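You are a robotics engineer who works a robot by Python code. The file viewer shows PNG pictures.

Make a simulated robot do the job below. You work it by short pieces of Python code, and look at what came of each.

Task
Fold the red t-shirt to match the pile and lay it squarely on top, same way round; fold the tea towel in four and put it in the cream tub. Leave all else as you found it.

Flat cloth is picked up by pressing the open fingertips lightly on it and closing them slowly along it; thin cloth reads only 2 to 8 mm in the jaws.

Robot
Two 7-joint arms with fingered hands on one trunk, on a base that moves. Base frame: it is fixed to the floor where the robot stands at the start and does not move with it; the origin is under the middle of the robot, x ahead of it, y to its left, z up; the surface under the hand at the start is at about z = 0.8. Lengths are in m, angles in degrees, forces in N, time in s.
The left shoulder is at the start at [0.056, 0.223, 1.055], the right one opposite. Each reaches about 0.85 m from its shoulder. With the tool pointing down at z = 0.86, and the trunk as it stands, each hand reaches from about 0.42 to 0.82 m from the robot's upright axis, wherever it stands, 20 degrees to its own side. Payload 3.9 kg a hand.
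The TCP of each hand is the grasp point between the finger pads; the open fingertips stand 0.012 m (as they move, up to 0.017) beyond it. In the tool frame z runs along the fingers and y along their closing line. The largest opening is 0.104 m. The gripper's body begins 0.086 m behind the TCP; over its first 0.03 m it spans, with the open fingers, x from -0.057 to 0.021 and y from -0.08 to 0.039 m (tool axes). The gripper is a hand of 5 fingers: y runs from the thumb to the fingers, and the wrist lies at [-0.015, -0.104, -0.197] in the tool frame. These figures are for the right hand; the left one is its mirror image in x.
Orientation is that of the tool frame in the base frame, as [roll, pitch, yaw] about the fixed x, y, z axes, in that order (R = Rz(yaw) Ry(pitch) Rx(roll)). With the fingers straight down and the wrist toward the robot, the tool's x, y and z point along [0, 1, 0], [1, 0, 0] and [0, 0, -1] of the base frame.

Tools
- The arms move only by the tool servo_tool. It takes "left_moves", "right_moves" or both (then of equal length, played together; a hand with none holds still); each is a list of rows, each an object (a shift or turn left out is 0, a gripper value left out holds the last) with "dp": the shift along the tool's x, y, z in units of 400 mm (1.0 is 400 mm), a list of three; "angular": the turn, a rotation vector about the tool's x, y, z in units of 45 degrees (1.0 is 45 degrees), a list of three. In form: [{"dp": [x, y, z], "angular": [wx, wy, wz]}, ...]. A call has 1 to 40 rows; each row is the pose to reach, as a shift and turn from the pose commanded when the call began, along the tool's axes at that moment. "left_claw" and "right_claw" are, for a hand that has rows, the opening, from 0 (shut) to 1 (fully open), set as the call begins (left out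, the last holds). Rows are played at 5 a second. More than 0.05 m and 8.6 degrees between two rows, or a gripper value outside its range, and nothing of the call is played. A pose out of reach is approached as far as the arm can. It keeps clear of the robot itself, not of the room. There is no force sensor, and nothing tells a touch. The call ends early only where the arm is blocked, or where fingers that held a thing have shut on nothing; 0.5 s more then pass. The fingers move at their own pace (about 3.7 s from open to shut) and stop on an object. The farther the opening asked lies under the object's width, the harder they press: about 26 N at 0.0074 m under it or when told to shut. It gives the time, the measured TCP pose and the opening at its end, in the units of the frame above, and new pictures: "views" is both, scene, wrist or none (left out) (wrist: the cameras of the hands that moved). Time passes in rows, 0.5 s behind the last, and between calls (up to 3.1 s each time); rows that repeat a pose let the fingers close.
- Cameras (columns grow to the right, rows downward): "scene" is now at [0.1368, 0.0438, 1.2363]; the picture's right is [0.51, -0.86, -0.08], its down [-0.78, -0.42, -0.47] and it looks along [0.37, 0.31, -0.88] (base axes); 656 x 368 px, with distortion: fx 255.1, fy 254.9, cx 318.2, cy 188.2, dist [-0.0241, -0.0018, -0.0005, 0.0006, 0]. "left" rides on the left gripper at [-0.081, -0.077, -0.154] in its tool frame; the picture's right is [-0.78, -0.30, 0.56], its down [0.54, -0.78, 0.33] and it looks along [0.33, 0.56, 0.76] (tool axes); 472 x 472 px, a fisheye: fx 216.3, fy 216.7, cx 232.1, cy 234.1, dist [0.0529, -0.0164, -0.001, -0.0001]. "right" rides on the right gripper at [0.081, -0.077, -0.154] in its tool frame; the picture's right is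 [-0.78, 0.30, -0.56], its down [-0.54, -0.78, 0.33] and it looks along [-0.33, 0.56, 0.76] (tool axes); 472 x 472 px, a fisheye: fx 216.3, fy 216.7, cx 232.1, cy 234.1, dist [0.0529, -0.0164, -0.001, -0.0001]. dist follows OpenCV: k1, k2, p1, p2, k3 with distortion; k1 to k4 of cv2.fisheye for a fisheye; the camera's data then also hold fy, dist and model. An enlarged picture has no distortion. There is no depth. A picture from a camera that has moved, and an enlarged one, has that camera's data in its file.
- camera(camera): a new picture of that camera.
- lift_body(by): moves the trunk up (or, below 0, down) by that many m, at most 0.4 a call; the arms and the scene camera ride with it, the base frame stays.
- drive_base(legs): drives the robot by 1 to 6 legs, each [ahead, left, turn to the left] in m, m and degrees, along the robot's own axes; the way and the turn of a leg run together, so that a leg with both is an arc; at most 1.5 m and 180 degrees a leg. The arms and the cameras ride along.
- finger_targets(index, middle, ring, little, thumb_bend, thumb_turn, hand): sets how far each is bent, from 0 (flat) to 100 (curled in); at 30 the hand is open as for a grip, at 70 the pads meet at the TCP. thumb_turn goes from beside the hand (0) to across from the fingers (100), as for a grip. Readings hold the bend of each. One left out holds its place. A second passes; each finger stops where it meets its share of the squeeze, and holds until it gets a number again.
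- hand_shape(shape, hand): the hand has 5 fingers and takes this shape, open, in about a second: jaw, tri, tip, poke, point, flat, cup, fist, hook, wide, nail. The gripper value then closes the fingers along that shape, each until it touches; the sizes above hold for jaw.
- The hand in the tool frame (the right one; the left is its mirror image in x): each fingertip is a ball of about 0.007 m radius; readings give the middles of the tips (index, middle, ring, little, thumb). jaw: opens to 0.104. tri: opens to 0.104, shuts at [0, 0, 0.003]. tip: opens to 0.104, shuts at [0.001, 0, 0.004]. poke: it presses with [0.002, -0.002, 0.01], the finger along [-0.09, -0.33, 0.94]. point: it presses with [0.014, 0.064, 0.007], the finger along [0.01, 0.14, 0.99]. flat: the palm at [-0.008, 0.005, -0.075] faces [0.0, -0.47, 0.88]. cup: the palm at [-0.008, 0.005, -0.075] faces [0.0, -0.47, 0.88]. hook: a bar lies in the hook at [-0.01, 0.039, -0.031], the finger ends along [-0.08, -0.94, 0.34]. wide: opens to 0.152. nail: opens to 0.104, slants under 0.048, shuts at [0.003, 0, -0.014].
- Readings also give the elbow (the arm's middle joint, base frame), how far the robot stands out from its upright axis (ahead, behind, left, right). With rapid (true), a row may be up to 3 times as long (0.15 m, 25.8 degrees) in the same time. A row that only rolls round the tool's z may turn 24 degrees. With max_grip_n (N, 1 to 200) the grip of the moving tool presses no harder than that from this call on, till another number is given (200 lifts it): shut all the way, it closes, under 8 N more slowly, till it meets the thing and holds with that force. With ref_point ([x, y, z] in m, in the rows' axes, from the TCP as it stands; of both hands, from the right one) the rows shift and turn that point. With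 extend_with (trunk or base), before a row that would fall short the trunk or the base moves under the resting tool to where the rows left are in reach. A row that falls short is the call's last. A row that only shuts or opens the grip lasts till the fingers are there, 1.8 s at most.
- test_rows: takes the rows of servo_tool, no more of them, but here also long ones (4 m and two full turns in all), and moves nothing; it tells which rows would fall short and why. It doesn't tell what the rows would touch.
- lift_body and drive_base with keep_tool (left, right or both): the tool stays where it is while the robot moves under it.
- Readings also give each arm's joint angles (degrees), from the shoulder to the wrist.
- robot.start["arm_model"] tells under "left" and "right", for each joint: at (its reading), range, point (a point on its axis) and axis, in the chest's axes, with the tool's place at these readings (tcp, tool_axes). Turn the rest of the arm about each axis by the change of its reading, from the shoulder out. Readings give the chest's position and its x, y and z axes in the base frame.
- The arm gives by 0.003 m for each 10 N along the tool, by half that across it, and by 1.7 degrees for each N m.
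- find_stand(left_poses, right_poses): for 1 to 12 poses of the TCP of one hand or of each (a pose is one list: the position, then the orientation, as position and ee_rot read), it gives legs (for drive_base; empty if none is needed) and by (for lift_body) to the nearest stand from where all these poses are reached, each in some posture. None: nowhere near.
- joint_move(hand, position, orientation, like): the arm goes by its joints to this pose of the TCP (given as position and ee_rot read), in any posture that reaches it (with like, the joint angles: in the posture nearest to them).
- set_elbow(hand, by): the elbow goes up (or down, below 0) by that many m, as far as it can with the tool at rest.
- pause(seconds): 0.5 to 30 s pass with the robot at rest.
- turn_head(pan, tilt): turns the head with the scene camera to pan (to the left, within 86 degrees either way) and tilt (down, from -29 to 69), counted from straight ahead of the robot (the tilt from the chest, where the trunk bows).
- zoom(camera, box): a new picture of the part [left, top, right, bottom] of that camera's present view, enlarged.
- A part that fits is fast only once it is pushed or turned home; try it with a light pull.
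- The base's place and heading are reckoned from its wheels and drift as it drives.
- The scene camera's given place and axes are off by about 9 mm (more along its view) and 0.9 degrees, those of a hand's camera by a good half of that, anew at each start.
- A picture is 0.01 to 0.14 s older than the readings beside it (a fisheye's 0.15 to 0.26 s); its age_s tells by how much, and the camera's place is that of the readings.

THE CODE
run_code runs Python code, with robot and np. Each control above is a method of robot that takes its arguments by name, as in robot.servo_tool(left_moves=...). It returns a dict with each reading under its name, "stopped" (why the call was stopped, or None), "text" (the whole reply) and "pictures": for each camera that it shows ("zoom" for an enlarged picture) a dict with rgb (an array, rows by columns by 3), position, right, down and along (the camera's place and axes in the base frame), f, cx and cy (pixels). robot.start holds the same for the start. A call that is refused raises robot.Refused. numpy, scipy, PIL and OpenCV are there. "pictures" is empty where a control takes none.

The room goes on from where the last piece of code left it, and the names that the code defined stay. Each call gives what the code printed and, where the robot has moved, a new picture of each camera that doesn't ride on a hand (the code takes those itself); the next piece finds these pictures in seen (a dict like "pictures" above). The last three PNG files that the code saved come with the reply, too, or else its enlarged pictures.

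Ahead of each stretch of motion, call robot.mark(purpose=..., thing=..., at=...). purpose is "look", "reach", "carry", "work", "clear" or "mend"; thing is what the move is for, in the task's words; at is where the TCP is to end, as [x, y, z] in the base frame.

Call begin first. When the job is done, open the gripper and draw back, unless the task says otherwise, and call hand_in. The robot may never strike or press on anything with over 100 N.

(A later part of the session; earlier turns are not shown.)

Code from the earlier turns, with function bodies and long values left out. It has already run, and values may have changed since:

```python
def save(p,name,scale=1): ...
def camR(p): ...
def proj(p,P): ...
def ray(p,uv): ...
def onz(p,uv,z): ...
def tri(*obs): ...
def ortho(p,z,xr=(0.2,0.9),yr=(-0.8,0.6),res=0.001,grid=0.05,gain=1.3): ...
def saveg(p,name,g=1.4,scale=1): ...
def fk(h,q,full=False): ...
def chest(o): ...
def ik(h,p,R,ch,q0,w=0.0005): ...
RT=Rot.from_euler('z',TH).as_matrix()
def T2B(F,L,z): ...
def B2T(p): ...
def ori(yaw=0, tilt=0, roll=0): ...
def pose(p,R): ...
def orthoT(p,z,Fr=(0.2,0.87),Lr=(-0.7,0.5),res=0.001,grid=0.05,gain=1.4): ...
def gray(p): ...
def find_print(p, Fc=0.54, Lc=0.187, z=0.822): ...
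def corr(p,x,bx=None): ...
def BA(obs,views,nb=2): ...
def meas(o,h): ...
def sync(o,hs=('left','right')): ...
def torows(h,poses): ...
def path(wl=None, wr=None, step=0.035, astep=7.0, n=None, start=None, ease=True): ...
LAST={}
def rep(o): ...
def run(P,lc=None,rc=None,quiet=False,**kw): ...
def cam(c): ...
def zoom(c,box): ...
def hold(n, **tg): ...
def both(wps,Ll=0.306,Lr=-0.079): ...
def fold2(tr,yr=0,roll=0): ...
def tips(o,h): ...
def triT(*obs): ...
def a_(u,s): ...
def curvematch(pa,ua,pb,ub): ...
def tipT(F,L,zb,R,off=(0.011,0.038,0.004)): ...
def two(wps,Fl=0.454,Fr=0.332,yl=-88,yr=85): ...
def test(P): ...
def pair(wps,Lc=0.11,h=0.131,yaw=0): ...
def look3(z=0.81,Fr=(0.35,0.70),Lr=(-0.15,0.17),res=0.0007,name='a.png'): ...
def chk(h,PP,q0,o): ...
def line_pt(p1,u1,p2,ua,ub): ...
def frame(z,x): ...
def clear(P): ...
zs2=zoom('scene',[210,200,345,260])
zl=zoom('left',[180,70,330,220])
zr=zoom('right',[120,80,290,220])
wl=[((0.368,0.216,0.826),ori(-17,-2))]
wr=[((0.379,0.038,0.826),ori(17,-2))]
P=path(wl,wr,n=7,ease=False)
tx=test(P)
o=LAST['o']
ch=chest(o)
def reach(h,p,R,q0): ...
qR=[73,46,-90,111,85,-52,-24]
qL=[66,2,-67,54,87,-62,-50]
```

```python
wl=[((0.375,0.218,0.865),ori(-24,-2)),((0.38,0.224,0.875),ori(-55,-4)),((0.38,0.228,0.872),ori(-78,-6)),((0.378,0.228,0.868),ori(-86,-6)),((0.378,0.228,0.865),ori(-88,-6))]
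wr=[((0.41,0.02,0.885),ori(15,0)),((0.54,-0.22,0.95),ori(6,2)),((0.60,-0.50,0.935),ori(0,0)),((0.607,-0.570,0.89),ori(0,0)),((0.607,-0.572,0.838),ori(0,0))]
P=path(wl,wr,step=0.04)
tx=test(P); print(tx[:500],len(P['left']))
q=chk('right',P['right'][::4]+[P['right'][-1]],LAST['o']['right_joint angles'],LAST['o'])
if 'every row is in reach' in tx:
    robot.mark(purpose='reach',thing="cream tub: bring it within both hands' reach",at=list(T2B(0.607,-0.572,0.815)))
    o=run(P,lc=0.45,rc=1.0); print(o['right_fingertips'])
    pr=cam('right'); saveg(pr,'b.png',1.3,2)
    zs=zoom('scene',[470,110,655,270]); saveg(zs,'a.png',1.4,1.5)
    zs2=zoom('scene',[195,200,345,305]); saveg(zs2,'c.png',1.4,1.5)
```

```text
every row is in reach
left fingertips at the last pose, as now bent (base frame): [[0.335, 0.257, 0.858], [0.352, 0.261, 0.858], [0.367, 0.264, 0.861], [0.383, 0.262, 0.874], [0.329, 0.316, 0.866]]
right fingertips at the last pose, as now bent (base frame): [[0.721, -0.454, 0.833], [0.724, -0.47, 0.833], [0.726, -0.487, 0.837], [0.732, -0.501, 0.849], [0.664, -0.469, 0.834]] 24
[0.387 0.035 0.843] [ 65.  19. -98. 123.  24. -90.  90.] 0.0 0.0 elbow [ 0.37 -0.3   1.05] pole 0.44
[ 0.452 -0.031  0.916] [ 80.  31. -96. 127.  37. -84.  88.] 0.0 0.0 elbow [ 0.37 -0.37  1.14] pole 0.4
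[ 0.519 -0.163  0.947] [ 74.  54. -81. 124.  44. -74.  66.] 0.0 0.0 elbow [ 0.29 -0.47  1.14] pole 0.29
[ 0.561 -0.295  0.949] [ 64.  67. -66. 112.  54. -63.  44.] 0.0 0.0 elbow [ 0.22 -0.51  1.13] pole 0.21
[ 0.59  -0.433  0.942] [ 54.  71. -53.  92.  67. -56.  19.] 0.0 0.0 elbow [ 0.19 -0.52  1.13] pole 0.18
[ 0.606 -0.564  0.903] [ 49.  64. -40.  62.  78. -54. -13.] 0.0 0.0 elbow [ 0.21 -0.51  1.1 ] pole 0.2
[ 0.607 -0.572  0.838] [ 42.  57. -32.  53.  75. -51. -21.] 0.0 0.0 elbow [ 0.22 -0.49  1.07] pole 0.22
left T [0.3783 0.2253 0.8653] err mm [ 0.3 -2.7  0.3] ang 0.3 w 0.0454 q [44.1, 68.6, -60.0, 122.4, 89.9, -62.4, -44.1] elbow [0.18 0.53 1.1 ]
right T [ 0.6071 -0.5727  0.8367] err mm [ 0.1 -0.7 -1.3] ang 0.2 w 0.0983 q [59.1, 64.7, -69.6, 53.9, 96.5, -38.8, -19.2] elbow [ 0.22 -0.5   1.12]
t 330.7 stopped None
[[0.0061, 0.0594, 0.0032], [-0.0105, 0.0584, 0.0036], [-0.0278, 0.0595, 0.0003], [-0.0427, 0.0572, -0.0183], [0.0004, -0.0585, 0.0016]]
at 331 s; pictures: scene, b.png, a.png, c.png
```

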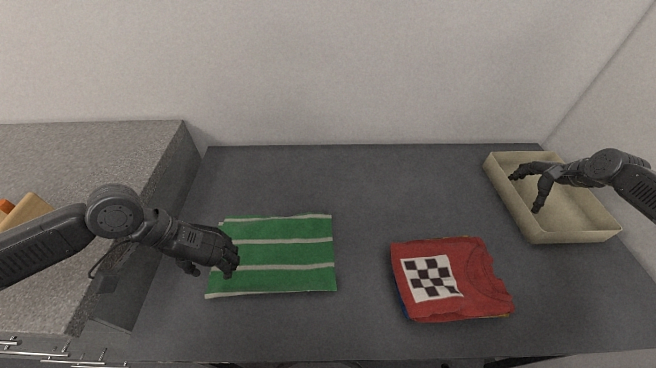

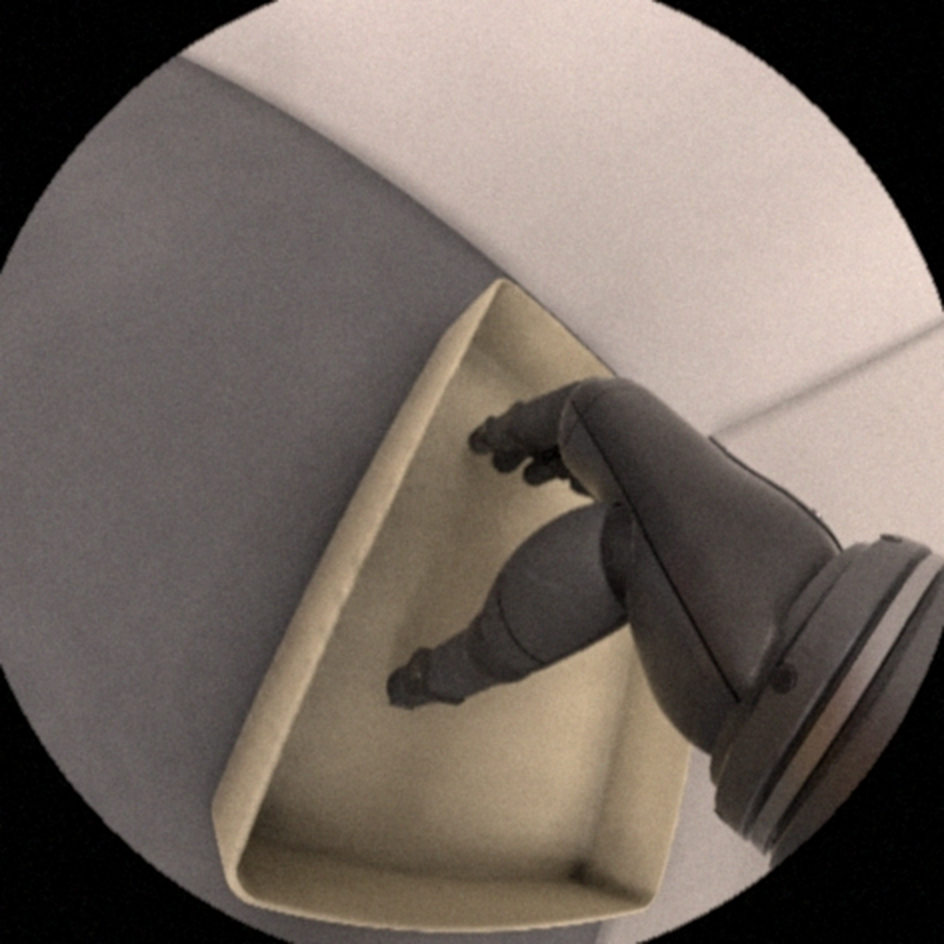

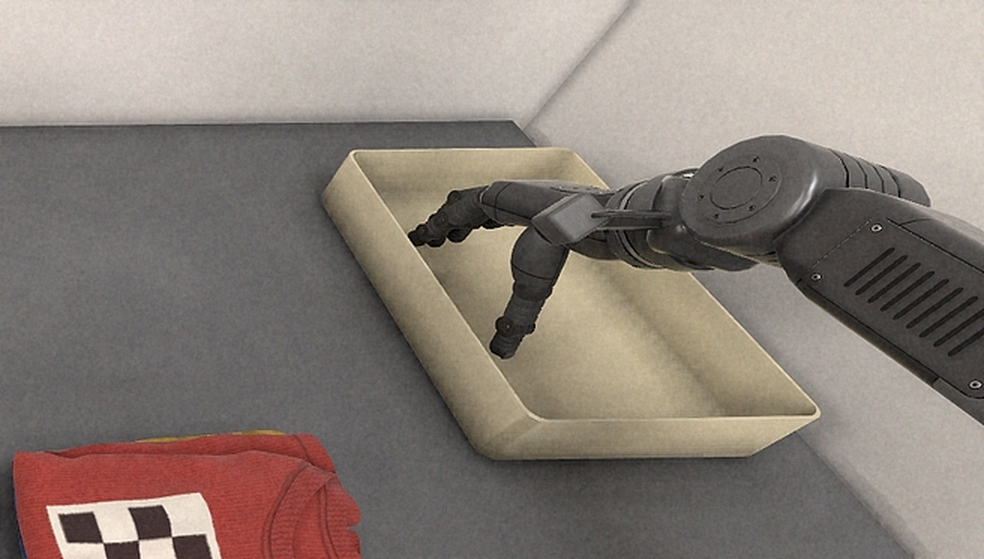

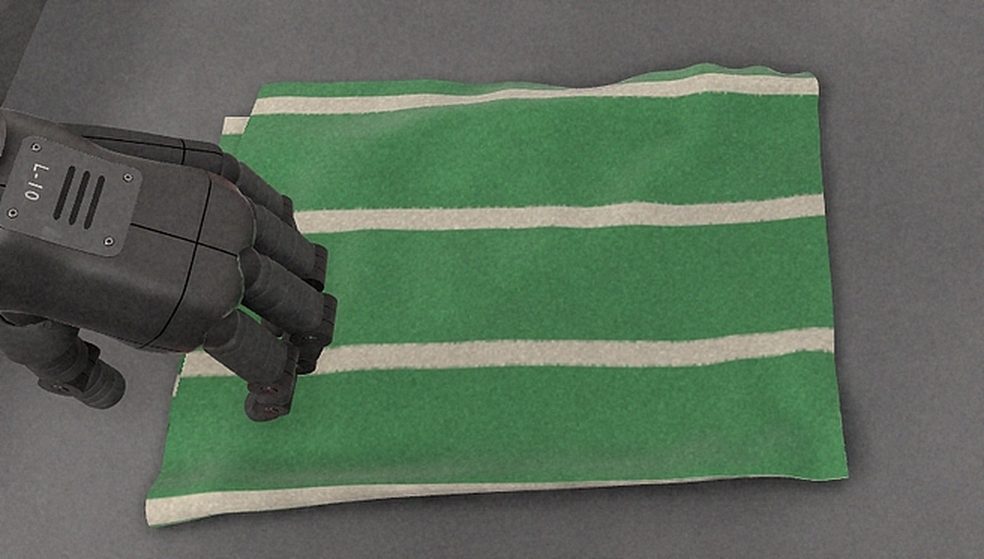

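```python
ZT_HOME=zs
o=run(path(None,[((0.607,-0.572,0.8135),ori(0,0))],step=0.007))
e=B2T(o['right_position'])[2]-0.8135; print('give',e)
zc=0.8135+e-0.0022
if 0.0008<e<0.008:
    robot.mark(purpose='carry',thing="cream tub: slide it within both hands' reach",at=list(T2B(0.637,-0.102,zc)))
    o=run(path(None,[((0.632,-0.545,zc),ori(0,0)),((0.648,-0.48,zc),ori(0,0))],step=0.015))
pr=cam('right'); saveg(pr,'b.png',1.3,2)
ps=cam('scene'); orthoT(ps,0.862,Fr=(0.25,0.87),Lr=(-0.8,0.0),res=0.0008).save('a.png')
```

```text
left T [0.378  0.226  0.8659] err mm [-0.  -2.   0.9] ang 0.2 w 0.0454 q [44.2, 68.7, -59.9, 122.4, 90.0, -62.4, -44.2] elbow [0.18 0.53 1.1 ]
right T [ 0.6073 -0.5721  0.8156] err mm [ 0.3 -0.1  2.1] ang 0.6 w 0.0979 q [56.5, 62.8, -68.6, 51.3, 98.1, -36.4, -21.9] elbow [ 0.23 -0.5   1.1 ]
t 332.4 stopped None
give 0.0020999999999999908
left T [0.3783 0.2258 0.866 ] err mm [ 0.3 -2.2  1. ] ang 0.2 w 0.0454 q [44.1, 68.7, -60.0, 122.3, 89.9, -62.4, -44.3] elbow [0.18 0.53 1.1 ]
right T [ 0.649  -0.4831  0.815 ] err mm [ 1.  -3.1  1.6] ang 0.8 w 0.0979 q [62.2, 57.8, -76.5, 59.7, 80.9, -34.7, 2.7] elbow [ 0.25 -0.48  1.11]
t 334.9 stopped None
at 336 s; pictures: scene, b.png, a.png
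```

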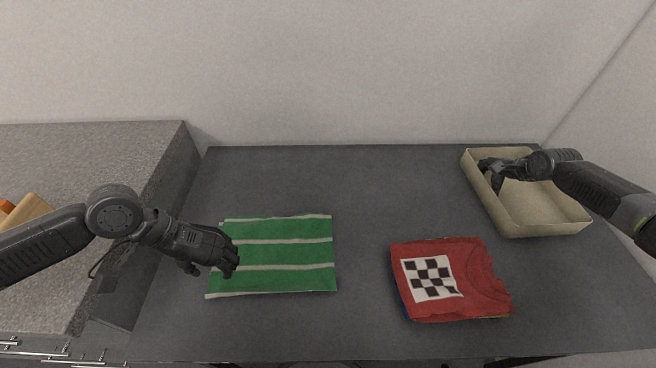

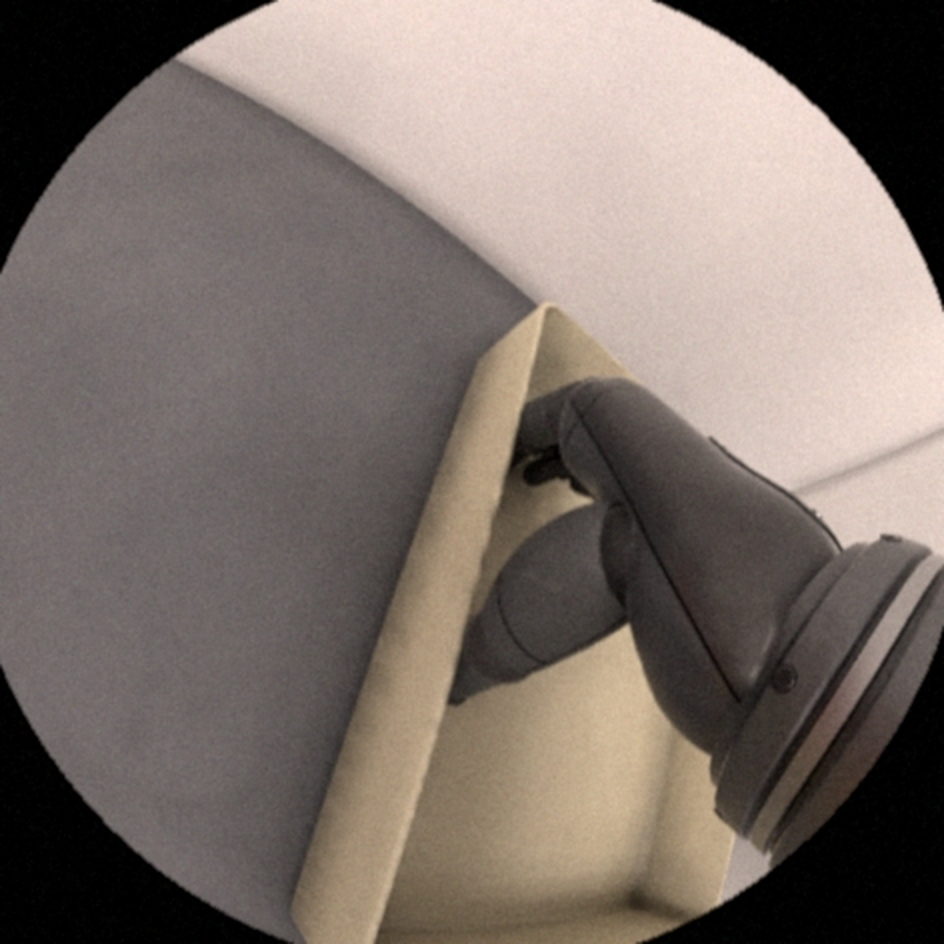

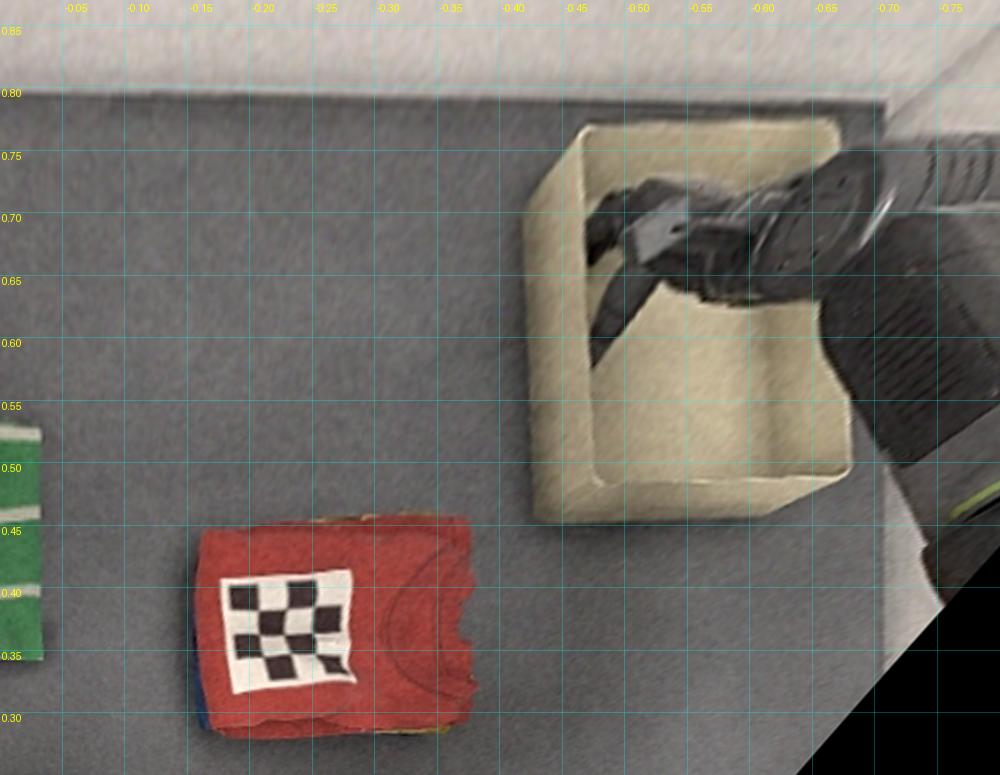

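```python
o=run(path(None,[((0.652,-0.472,0.820),ori(0,0)),((0.674,-0.415,0.820),ori(0,0))],step=0.014))
pr=cam('right'); saveg(pr,'b.png',1.3,2)
ps=cam('scene'); orthoT(ps,0.862,Fr=(0.25,0.87),Lr=(-0.8,0.0),res=0.0008).save('a.png')
zs=zoom('scene',[380,190,560,280]); saveg(zs,'c.png',1.4,1.5)
```

```text
left T [0.3787 0.2262 0.8657] err mm [ 0.7 -1.8  0.7] ang 0.3 w 0.0454 q [44.2, 68.7, -59.9, 122.4, 90.0, -62.5, -44.2] elbow [0.18 0.53 1.1 ]
right T [ 0.674  -0.4154  0.8188] err mm [-0.  -0.4 -1.2] ang 0.1 w 0.0947 q [66.3, 52.6, -80.7, 63.3, 70.7, -37.3, 17.1] elbow [ 0.28 -0.46  1.11]
t 338.7 stopped None
at 340 s; pictures: scene, b.png, a.png, c.png
```

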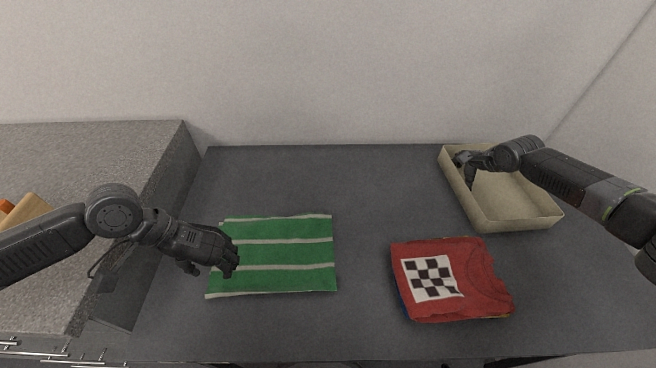

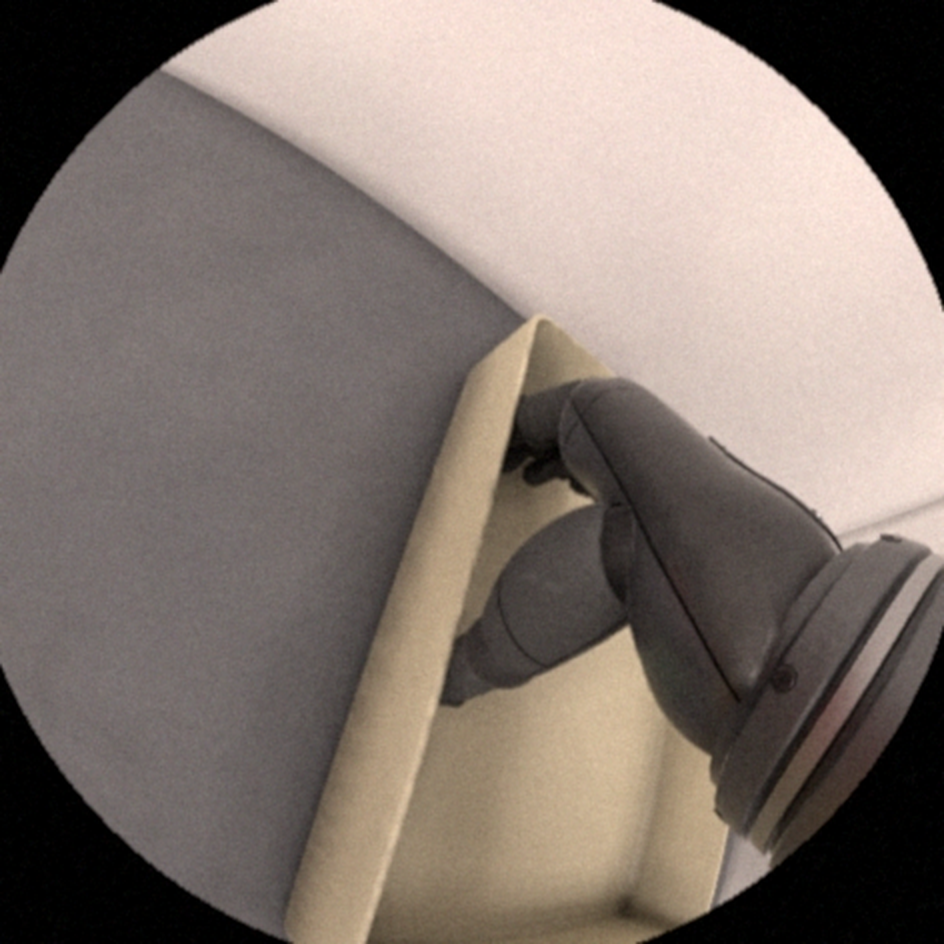

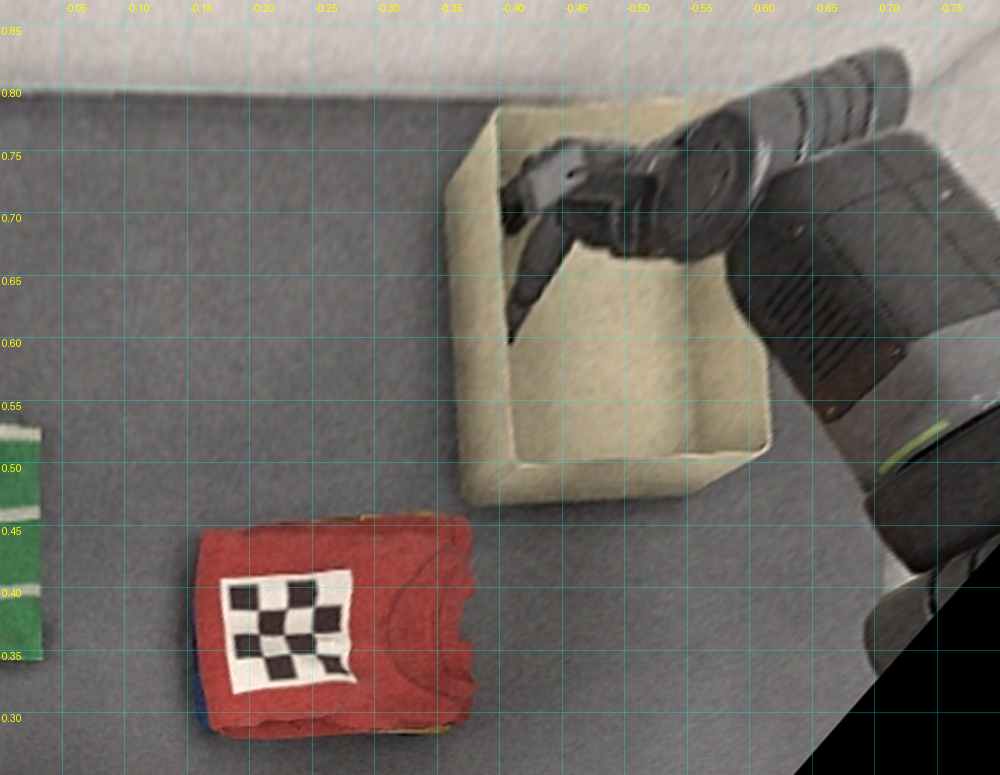

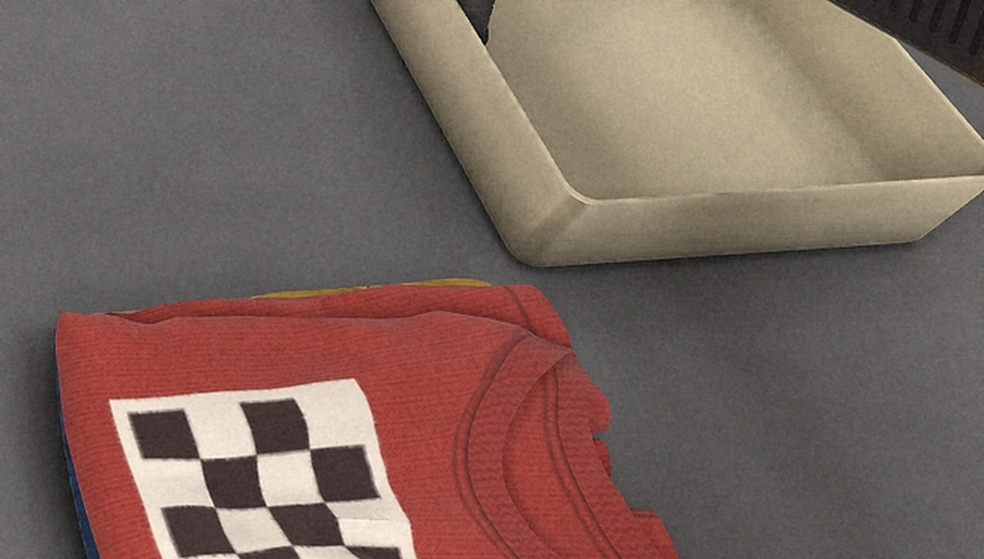

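```python
P=path(None,[((0.677,-0.36,0.820),ori(-0.5,0)),((0.677,-0.22,0.820),ori(-2,0)),((0.670,-0.088,0.820),ori(-3,0))],step=0.022)
tx=test(P); print(tx[:30],len(P['right']))
if 'every row is in reach' in tx:
    o=run(P)
    pr=cam('right'); saveg(pr,'b.png',1.3,2)
    ps=cam('scene'); orthoT(ps,0.862,Fr=(0.25,0.87),Lr=(-0.5,0.3),res=0.0008).save('a.png')
    pl=cam('left'); saveg(pl,'c.png',1.3,2)
```

```text
every row is in reach
right fi 19
left T [0.379  0.2275 0.8653] err mm [ 1.  -0.5  0.3] ang 0.3 w 0.0454 q [44.2, 68.8, -59.9, 122.4, 90.0, -62.5, -44.2] elbow [0.18 0.53 1.1 ]
right T [ 0.6704 -0.0885  0.8191] err mm [ 0.4 -0.5 -0.9] ang 0.4 w 0.0914 q [67.2, 23.0, -83.3, 75.3, 35.3, -62.6, 66.4] elbow [ 0.37 -0.33  1.07]
t 347.3 stopped None
at 349 s; pictures: scene, b.png, a.png, c.png
```

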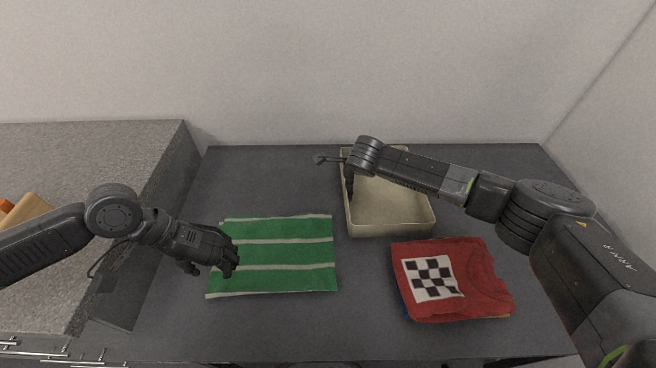

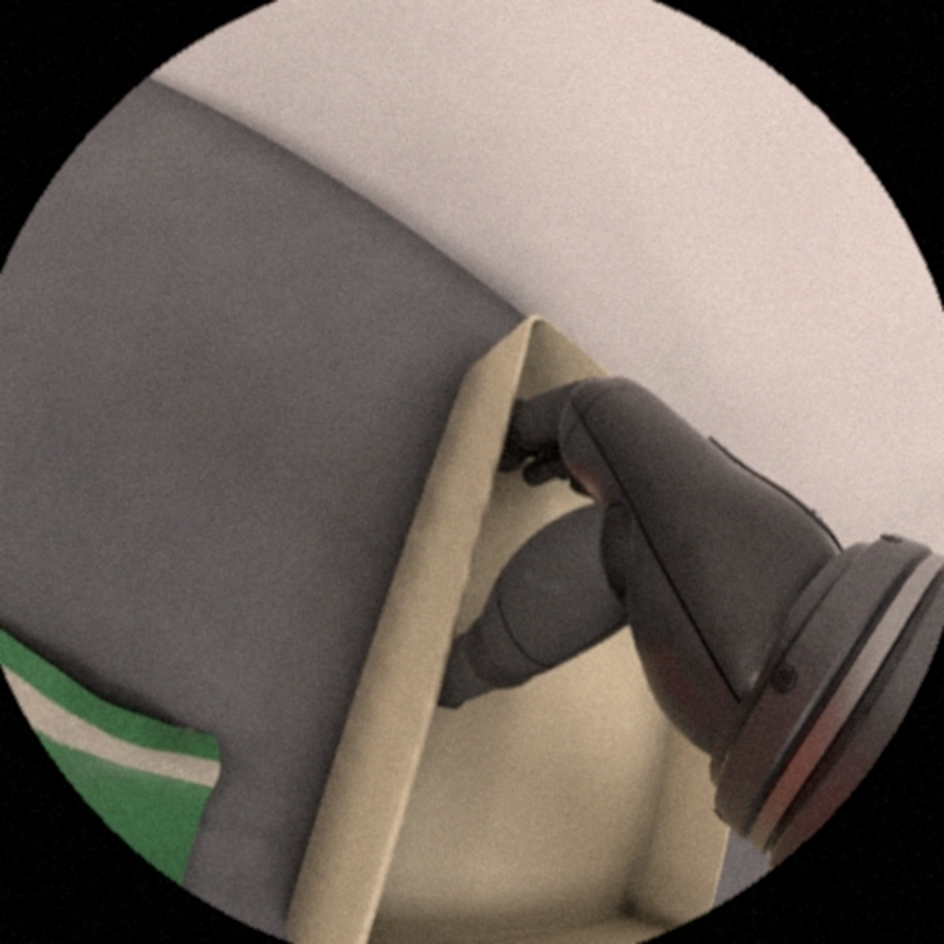

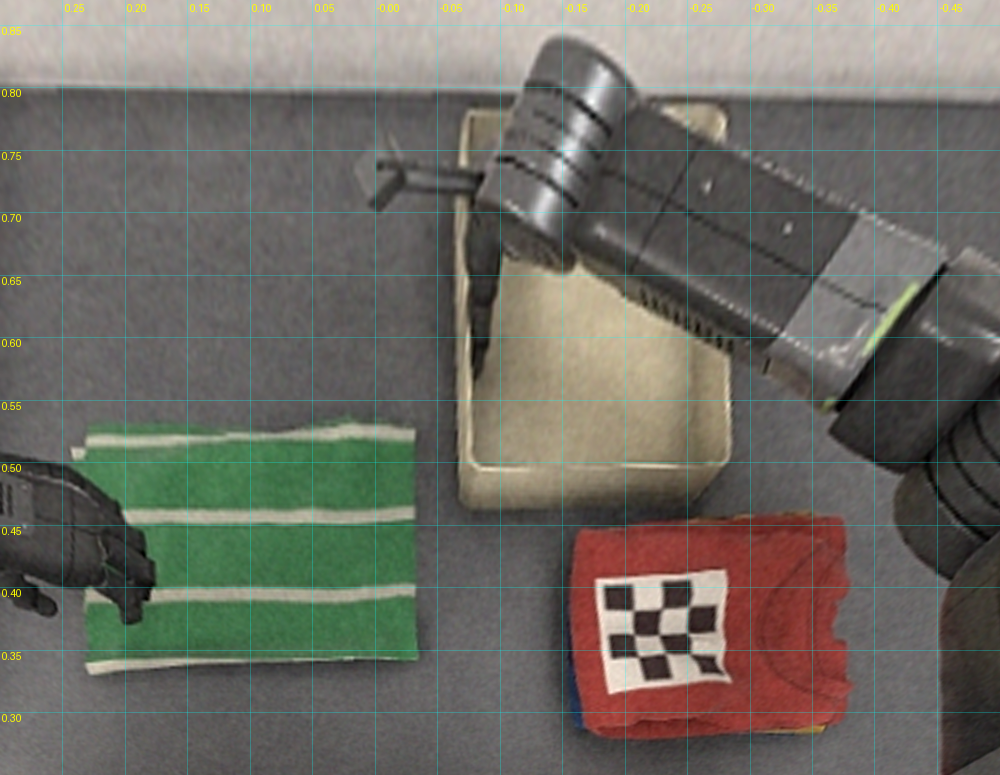

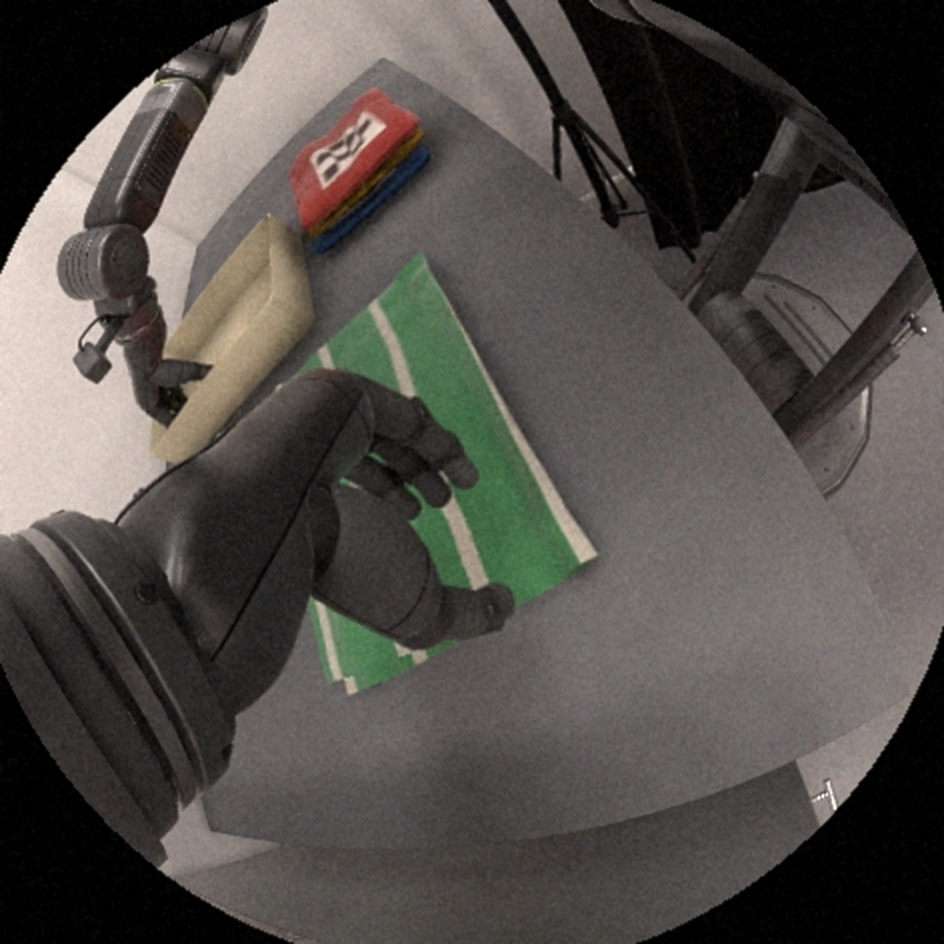

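```python
RLp=ori(-88,3); RRp=ori(86,-3,-4)
wl=[((0.378,0.229,0.864),ori(-88,-5)),((0.378,0.231,0.860),ori(-88,-2)),((0.377,0.234,0.852),ori(-88,1)),((0.376,0.235,0.838),RLp)]
wr=[((0.666,-0.096,0.895),ori(0,0)),((0.60,0.07,0.92),ori(42,0,-2)),((0.535,0.228,0.875),ori(82,-3,-4)),((0.528,0.242,0.838),RRp)]
P=path(wl,wr,step=0.035)
tx=test(P); print(tx[:600],len(P['right']))
if 'every row is in reach' in tx:
    robot.mark(purpose='reach',thing='tea towel: left edge, for the second fold',at=list(T2B(0.528,0.242,0.812)))
    o=run(P,rc=0.48); print(o['left_fingertips'],o['right_fingertips'])
    ps,pl,pr=look3(z=0.806,Fr=(0.30,0.62),Lr=(0.05,0.33),res=0.0006)
    saveg(pl,'b.png',1.3,2); saveg(pr,'c.png',1.3,2)
```

```text
every row is in reach
left fingertips at the last pose, as now bent (base frame): [[0.332, 0.261, 0.836], [0.349, 0.266, 0.836], [0.365, 0.268, 0.839], [0.379, 0.271, 0.852], [0.326, 0.323, 0.834]]
right fingertips at the last pose, as now bent (base frame): [[0.47, 0.383, 0.832], [0.487, 0.385, 0.832], [0.503, 0.388, 0.837], [0.517, 0.387, 0.857], [0.486, 0.267, 0.839]] 19
left T [0.3756 0.2344 0.839 ] err mm [-0.4 -0.6  1. ] ang 0.3 w 0.0454 q [36.7, 72.0, -59.1, 117.6, 100.2, -52.4, -59.6] elbow [0.16 0.54 1.1 ]
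right T [0.5279 0.2419 0.8376] err mm [-0.1 -0.1 -0.4] ang 0.1 w 0.0497 q [69.6, -14.1, -84.7, 50.1, 78.3, -51.7, -27.3] elbow [ 0.38 -0.12  1.08]
t 355.7 stopped None
[[-0.0055, 0.0314, 0.004], [0.0106, 0.0302, 0.0036], [0.0277, 0.0316, 0.0012], [0.0425, 0.0315, -0.012], [-0.0005, -0.0311, 0.0025]] [[0.0065, 0.0316, 0.004], [-0.0106, 0.0321, 0.0034], [-0.0284, 0.0318, -0.0003], [-0.0414, 0.0336, -0.0121], [-0.0001, -0.0326, 0.0021]]
at 356 s; pictures: scene, a.png, b.png, c.png
```

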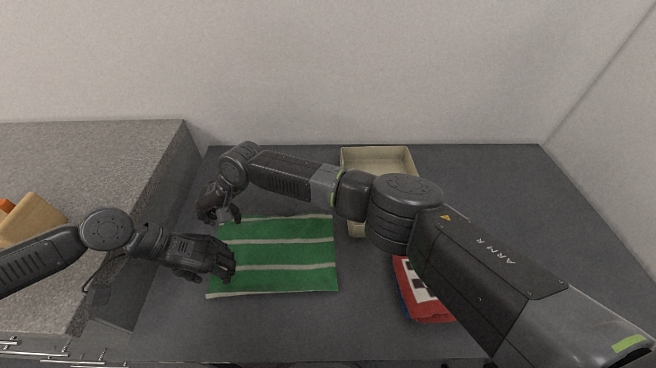

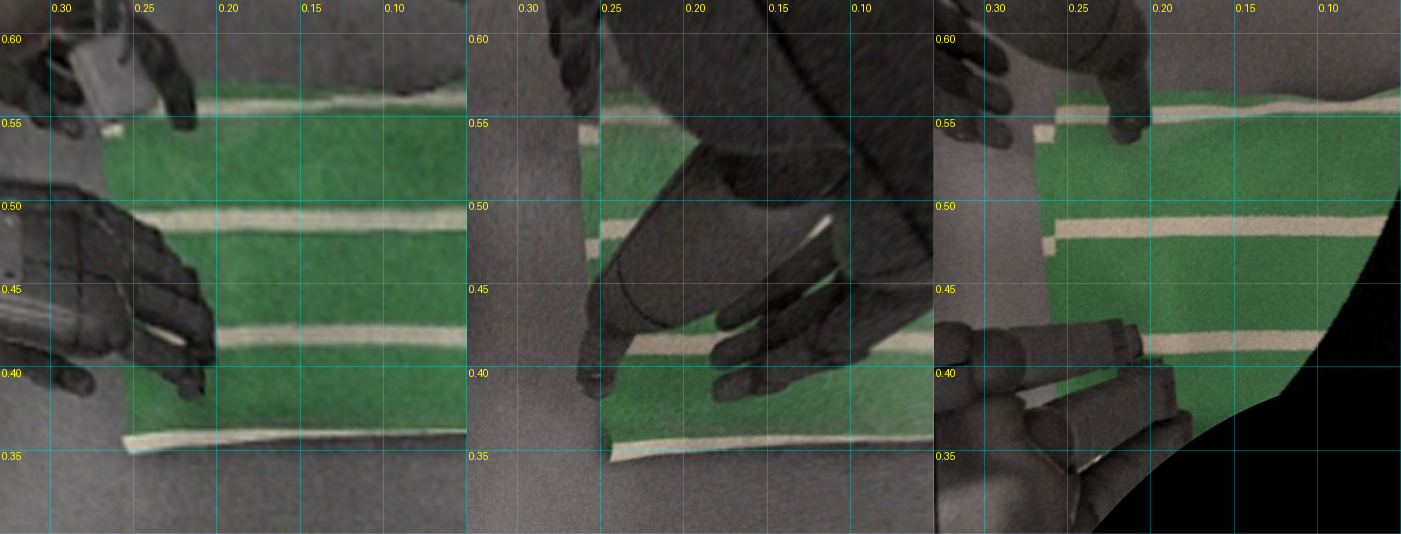

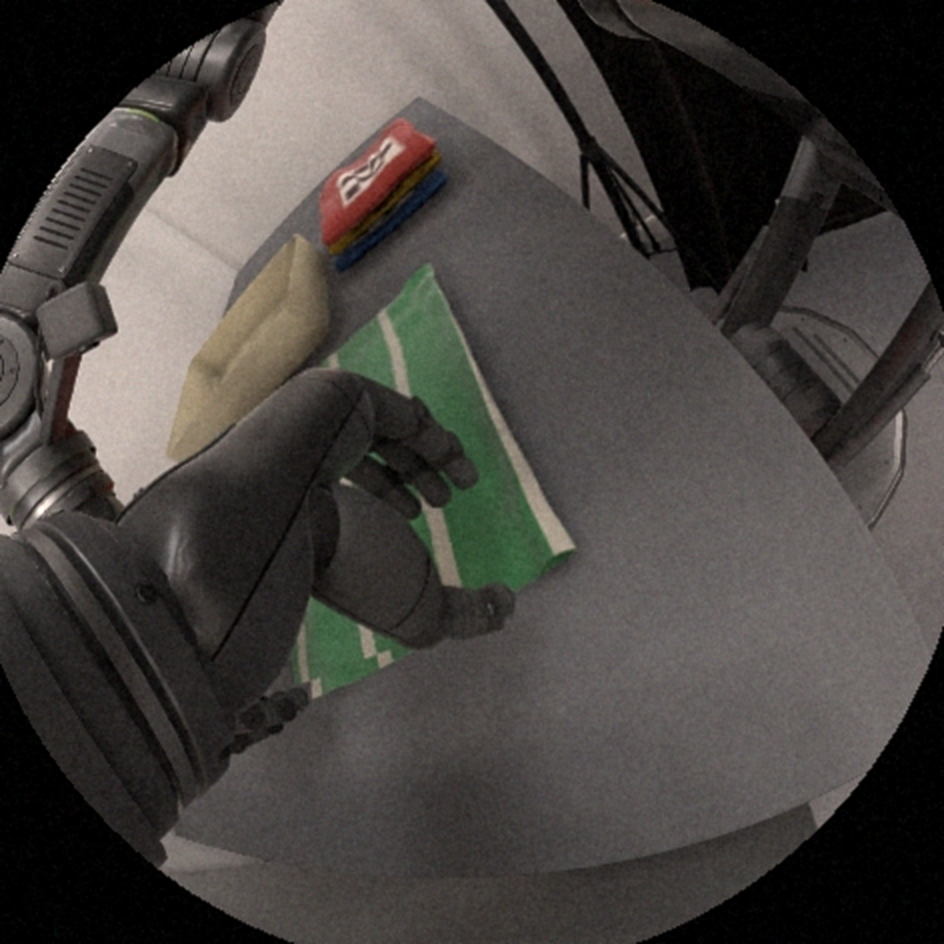

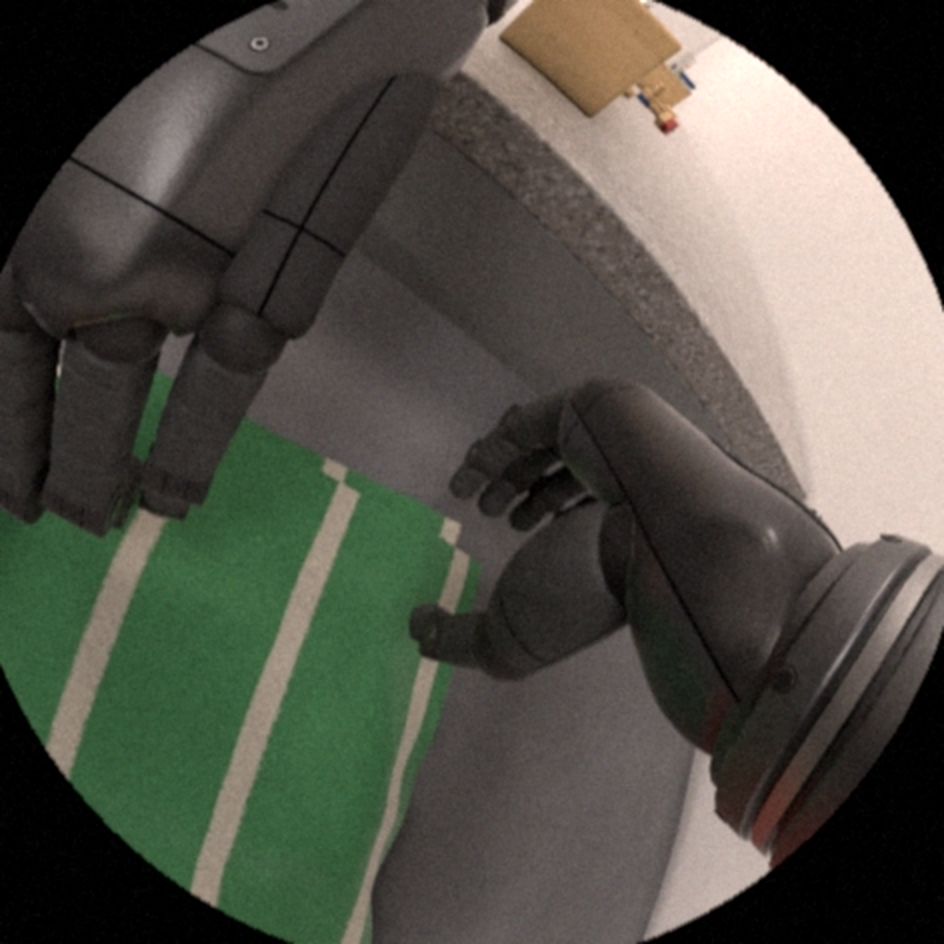

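```python
o=run(path([((0.376,0.234,0.8115),RLp)],[((0.522,0.2445,0.8115),RRp)],step=0.008))
P=path([((0.376,0.231,0.811),RLp)],[((0.522,0.237,0.811),RRp)],n=9,ease=False)
for h in P: P[h]+=[P[h][-1]]*1
o=run(P,lc=0.0,rc=0.0); print(tips(o,'left'),tips(o,'right')); print(o['left_fingertips'],o['right_fingertips'])
robot.mark(purpose='work',thing='tea towel: second fold',at=list(T2B(0.70,-0.14,0.826)))
o=run(path([((0.377,0.228,0.83),RLp),((0.38,0.215,0.865),RLp)],[((0.523,0.233,0.83),RRp),((0.526,0.219,0.865),RRp)],step=0.015)); print(tips(o,'left'),tips(o,'right'))
pl=cam('left'); pr=cam('right'); saveg(pl,'b.png',1.4,2); saveg(pr,'c.png',1.3,2)
zs2=zoom('scene',[195,170,345,305]); saveg(zs2,'a.png',1.4,1.5)
```

```text
left T [0.3757 0.2329 0.8137] err mm [-0.3 -1.1  2.2] ang 0.3 w 0.0457 q [34.6, 69.9, -60.2, 114.9, 98.7, -50.6, -61.7] elbow [0.16 0.53 1.09]
right T [0.5223 0.2448 0.8146] err mm [0.3 0.3 3.1] ang 0.3 w 0.0497 q [67.0, -14.9, -85.4, 48.2, 77.1, -49.5, -28.5] elbow [ 0.37 -0.11  1.07]
t 357.1 stopped None
left T [0.3755 0.2308 0.8143] err mm [-0.5 -0.2  3.3] ang 0.4 w 0.0 q [36.3, 70.0, -62.3, 115.1, 98.7, -49.8, -61.2] elbow [0.16 0.53 1.1 ]
right T [0.5205 0.2392 0.8138] err mm [-1.5  2.2  2.8] ang 0.4 w 0.0 q [66.8, -13.6, -85.5, 50.2, 76.7, -49.6, -27.8] elbow [ 0.37 -0.12  1.06]
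t 361.9 stopped None
left gap index 0.0115 middle 0.0125 z [0.0036 0.0041 0.001  0.0043] right gap index 0.0029 middle -0.0001 z [0.0041 0.0041 0.001  0.0014]
[[-0.0074, 0.0021, 0.0036], [0.0118, 0.0031, 0.0041], [0.0277, -0.0006, 0.001], [0.0427, 0.0029, -0.0122], [0.0006, -0.0094, 0.0043]] [[0.0063, 0.0016, 0.0041], [-0.0103, -0.0014, 0.0041], [-0.0279, -0.0003, 0.001], [-0.0414, 0.002, -0.0124], [-0.001, -0.0013, 0.0014]]
left T [0.3801 0.2148 0.8658] err mm [ 0.1 -0.2  0.8] ang 0.3 w 0.0 q [41.3, 70.5, -59.3, 120.6, 98.6, -54.9, -52.8] elbow [0.17 0.53 1.1 ]
right T [0.5257 0.2188 0.8648] err mm [-0.3 -0.2 -0.2] ang 0.2 w 0.0 q [72.2, -8.2, -84.7, 60.0, 78.2, -54.0, -22.4] elbow [ 0.39 -0.15  1.09]
t 363.9 stopped None
left gap index 0.0089 middle 0.0110 z [0.0036 0.0036 0.001  0.0036] right gap index 0.0080 middle 0.0066 z [0.0044 0.0039 0.0007 0.0016]
at 365 s; pictures: scene, b.png, c.png, a.png
```

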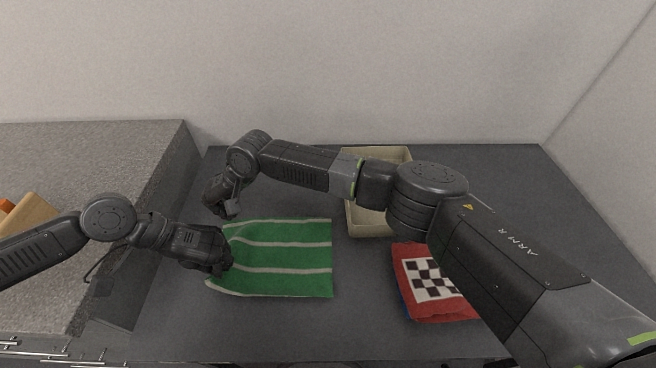

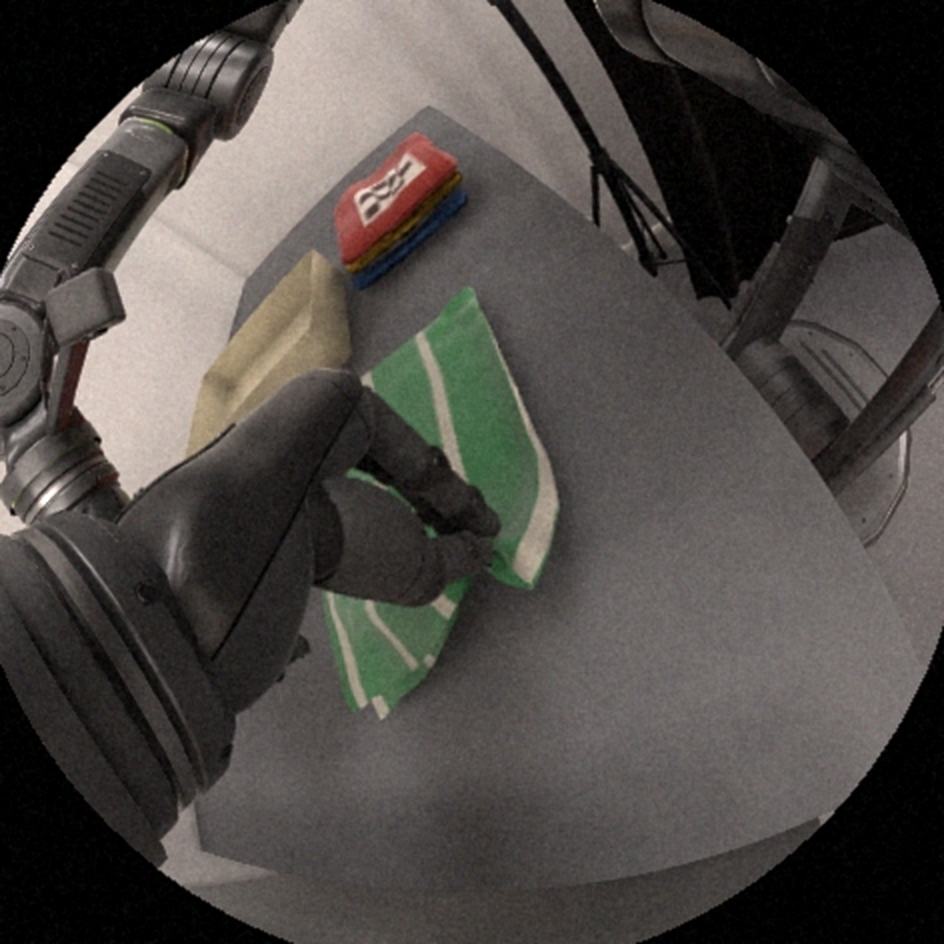

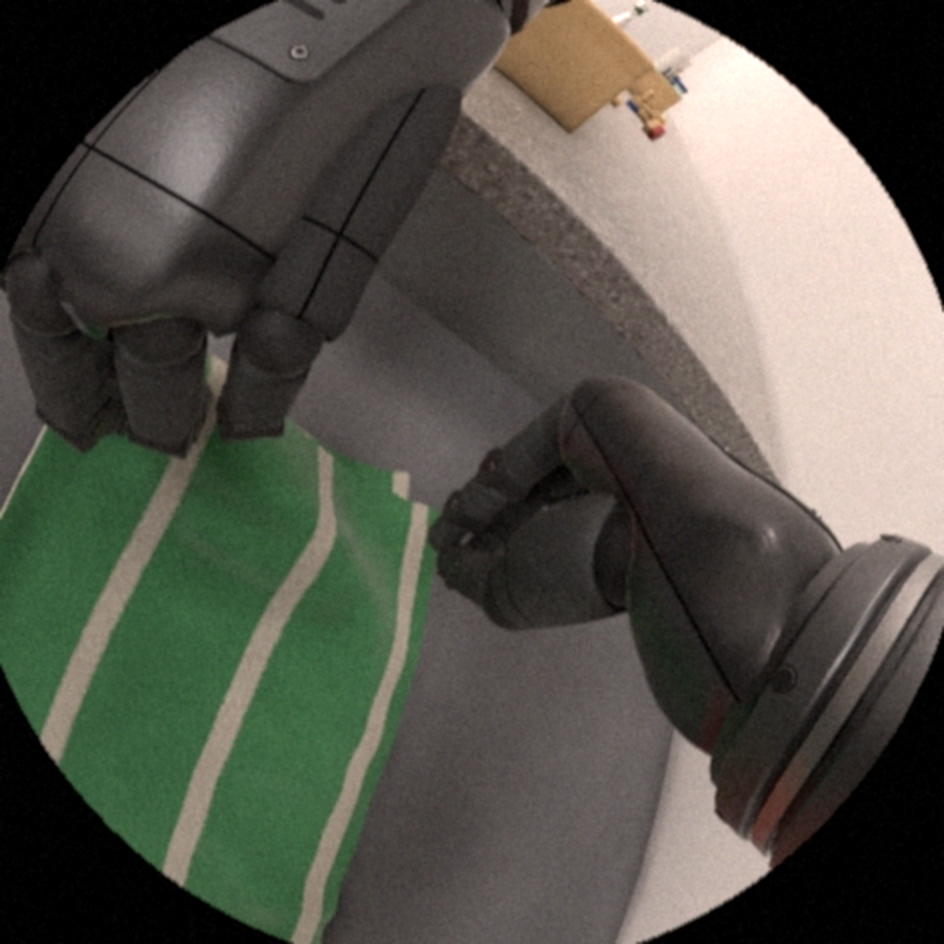

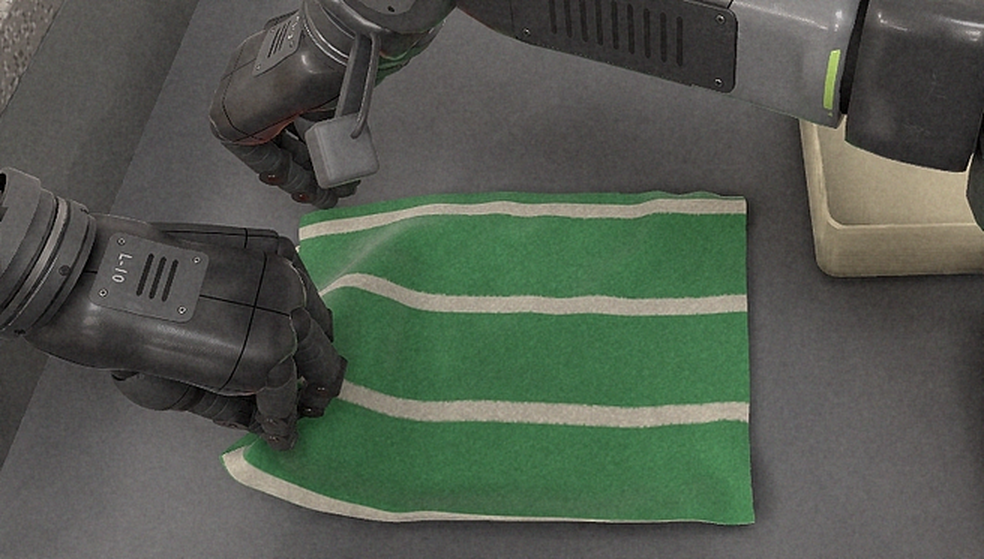

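```python
robot.mark(purpose='mend',thing='tea towel: pinch the far end of the left edge anew',at=list(T2B(0.505,0.235,0.812)))
P=path([((0.380,0.226,0.835),RLp),((0.382,0.231,0.819),RLp)],[((0.52,0.228,0.85),ori(86,-1,-2)),((0.512,0.236,0.842),ori(86,0,0))],n=10)
o=run(P,rc=0.58); print(tips(o,'left'),o['right_fingertips'])
ps,pl,pr=look3(z=0.806,Fr=(0.30,0.62),Lr=(0.05,0.33),res=0.0006)
zl=zoom('left',[130,250,290,390]); saveg(zl,'b.png',1.5,1.5)
zr=zoom('right',[110,180,290,380]); saveg(zr,'c.png',1.3,1.5)
```

```text
left T [0.3819 0.2303 0.8204] err mm [-0.1 -0.7  1.4] ang 0.2 w 0.0 q [36.6, 69.5, -60.8, 114.7, 99.1, -51.5, -60.8] elbow [0.17 0.53 1.09]
right T [0.5116 0.2357 0.8419] err mm [-0.4 -0.3 -0.1] ang 0.2 w 0.0623 q [68.0, -10.0, -83.2, 56.2, 80.3, -51.5, -26.2] elbow [ 0.38 -0.14  1.07]
t 367.8 stopped None
left gap index 0.0089 middle 0.0110 z [0.0036 0.0036 0.001  0.0036] [[0.0055, 0.0367, 0.0047], [-0.0113, 0.0366, 0.0036], [-0.0277, 0.0383, 0.0004], [-0.0421, 0.0396, -0.0111], [0.0002, -0.0378, 0.0025]]
at 368 s; pictures: scene, a.png, b.png, c.png
```

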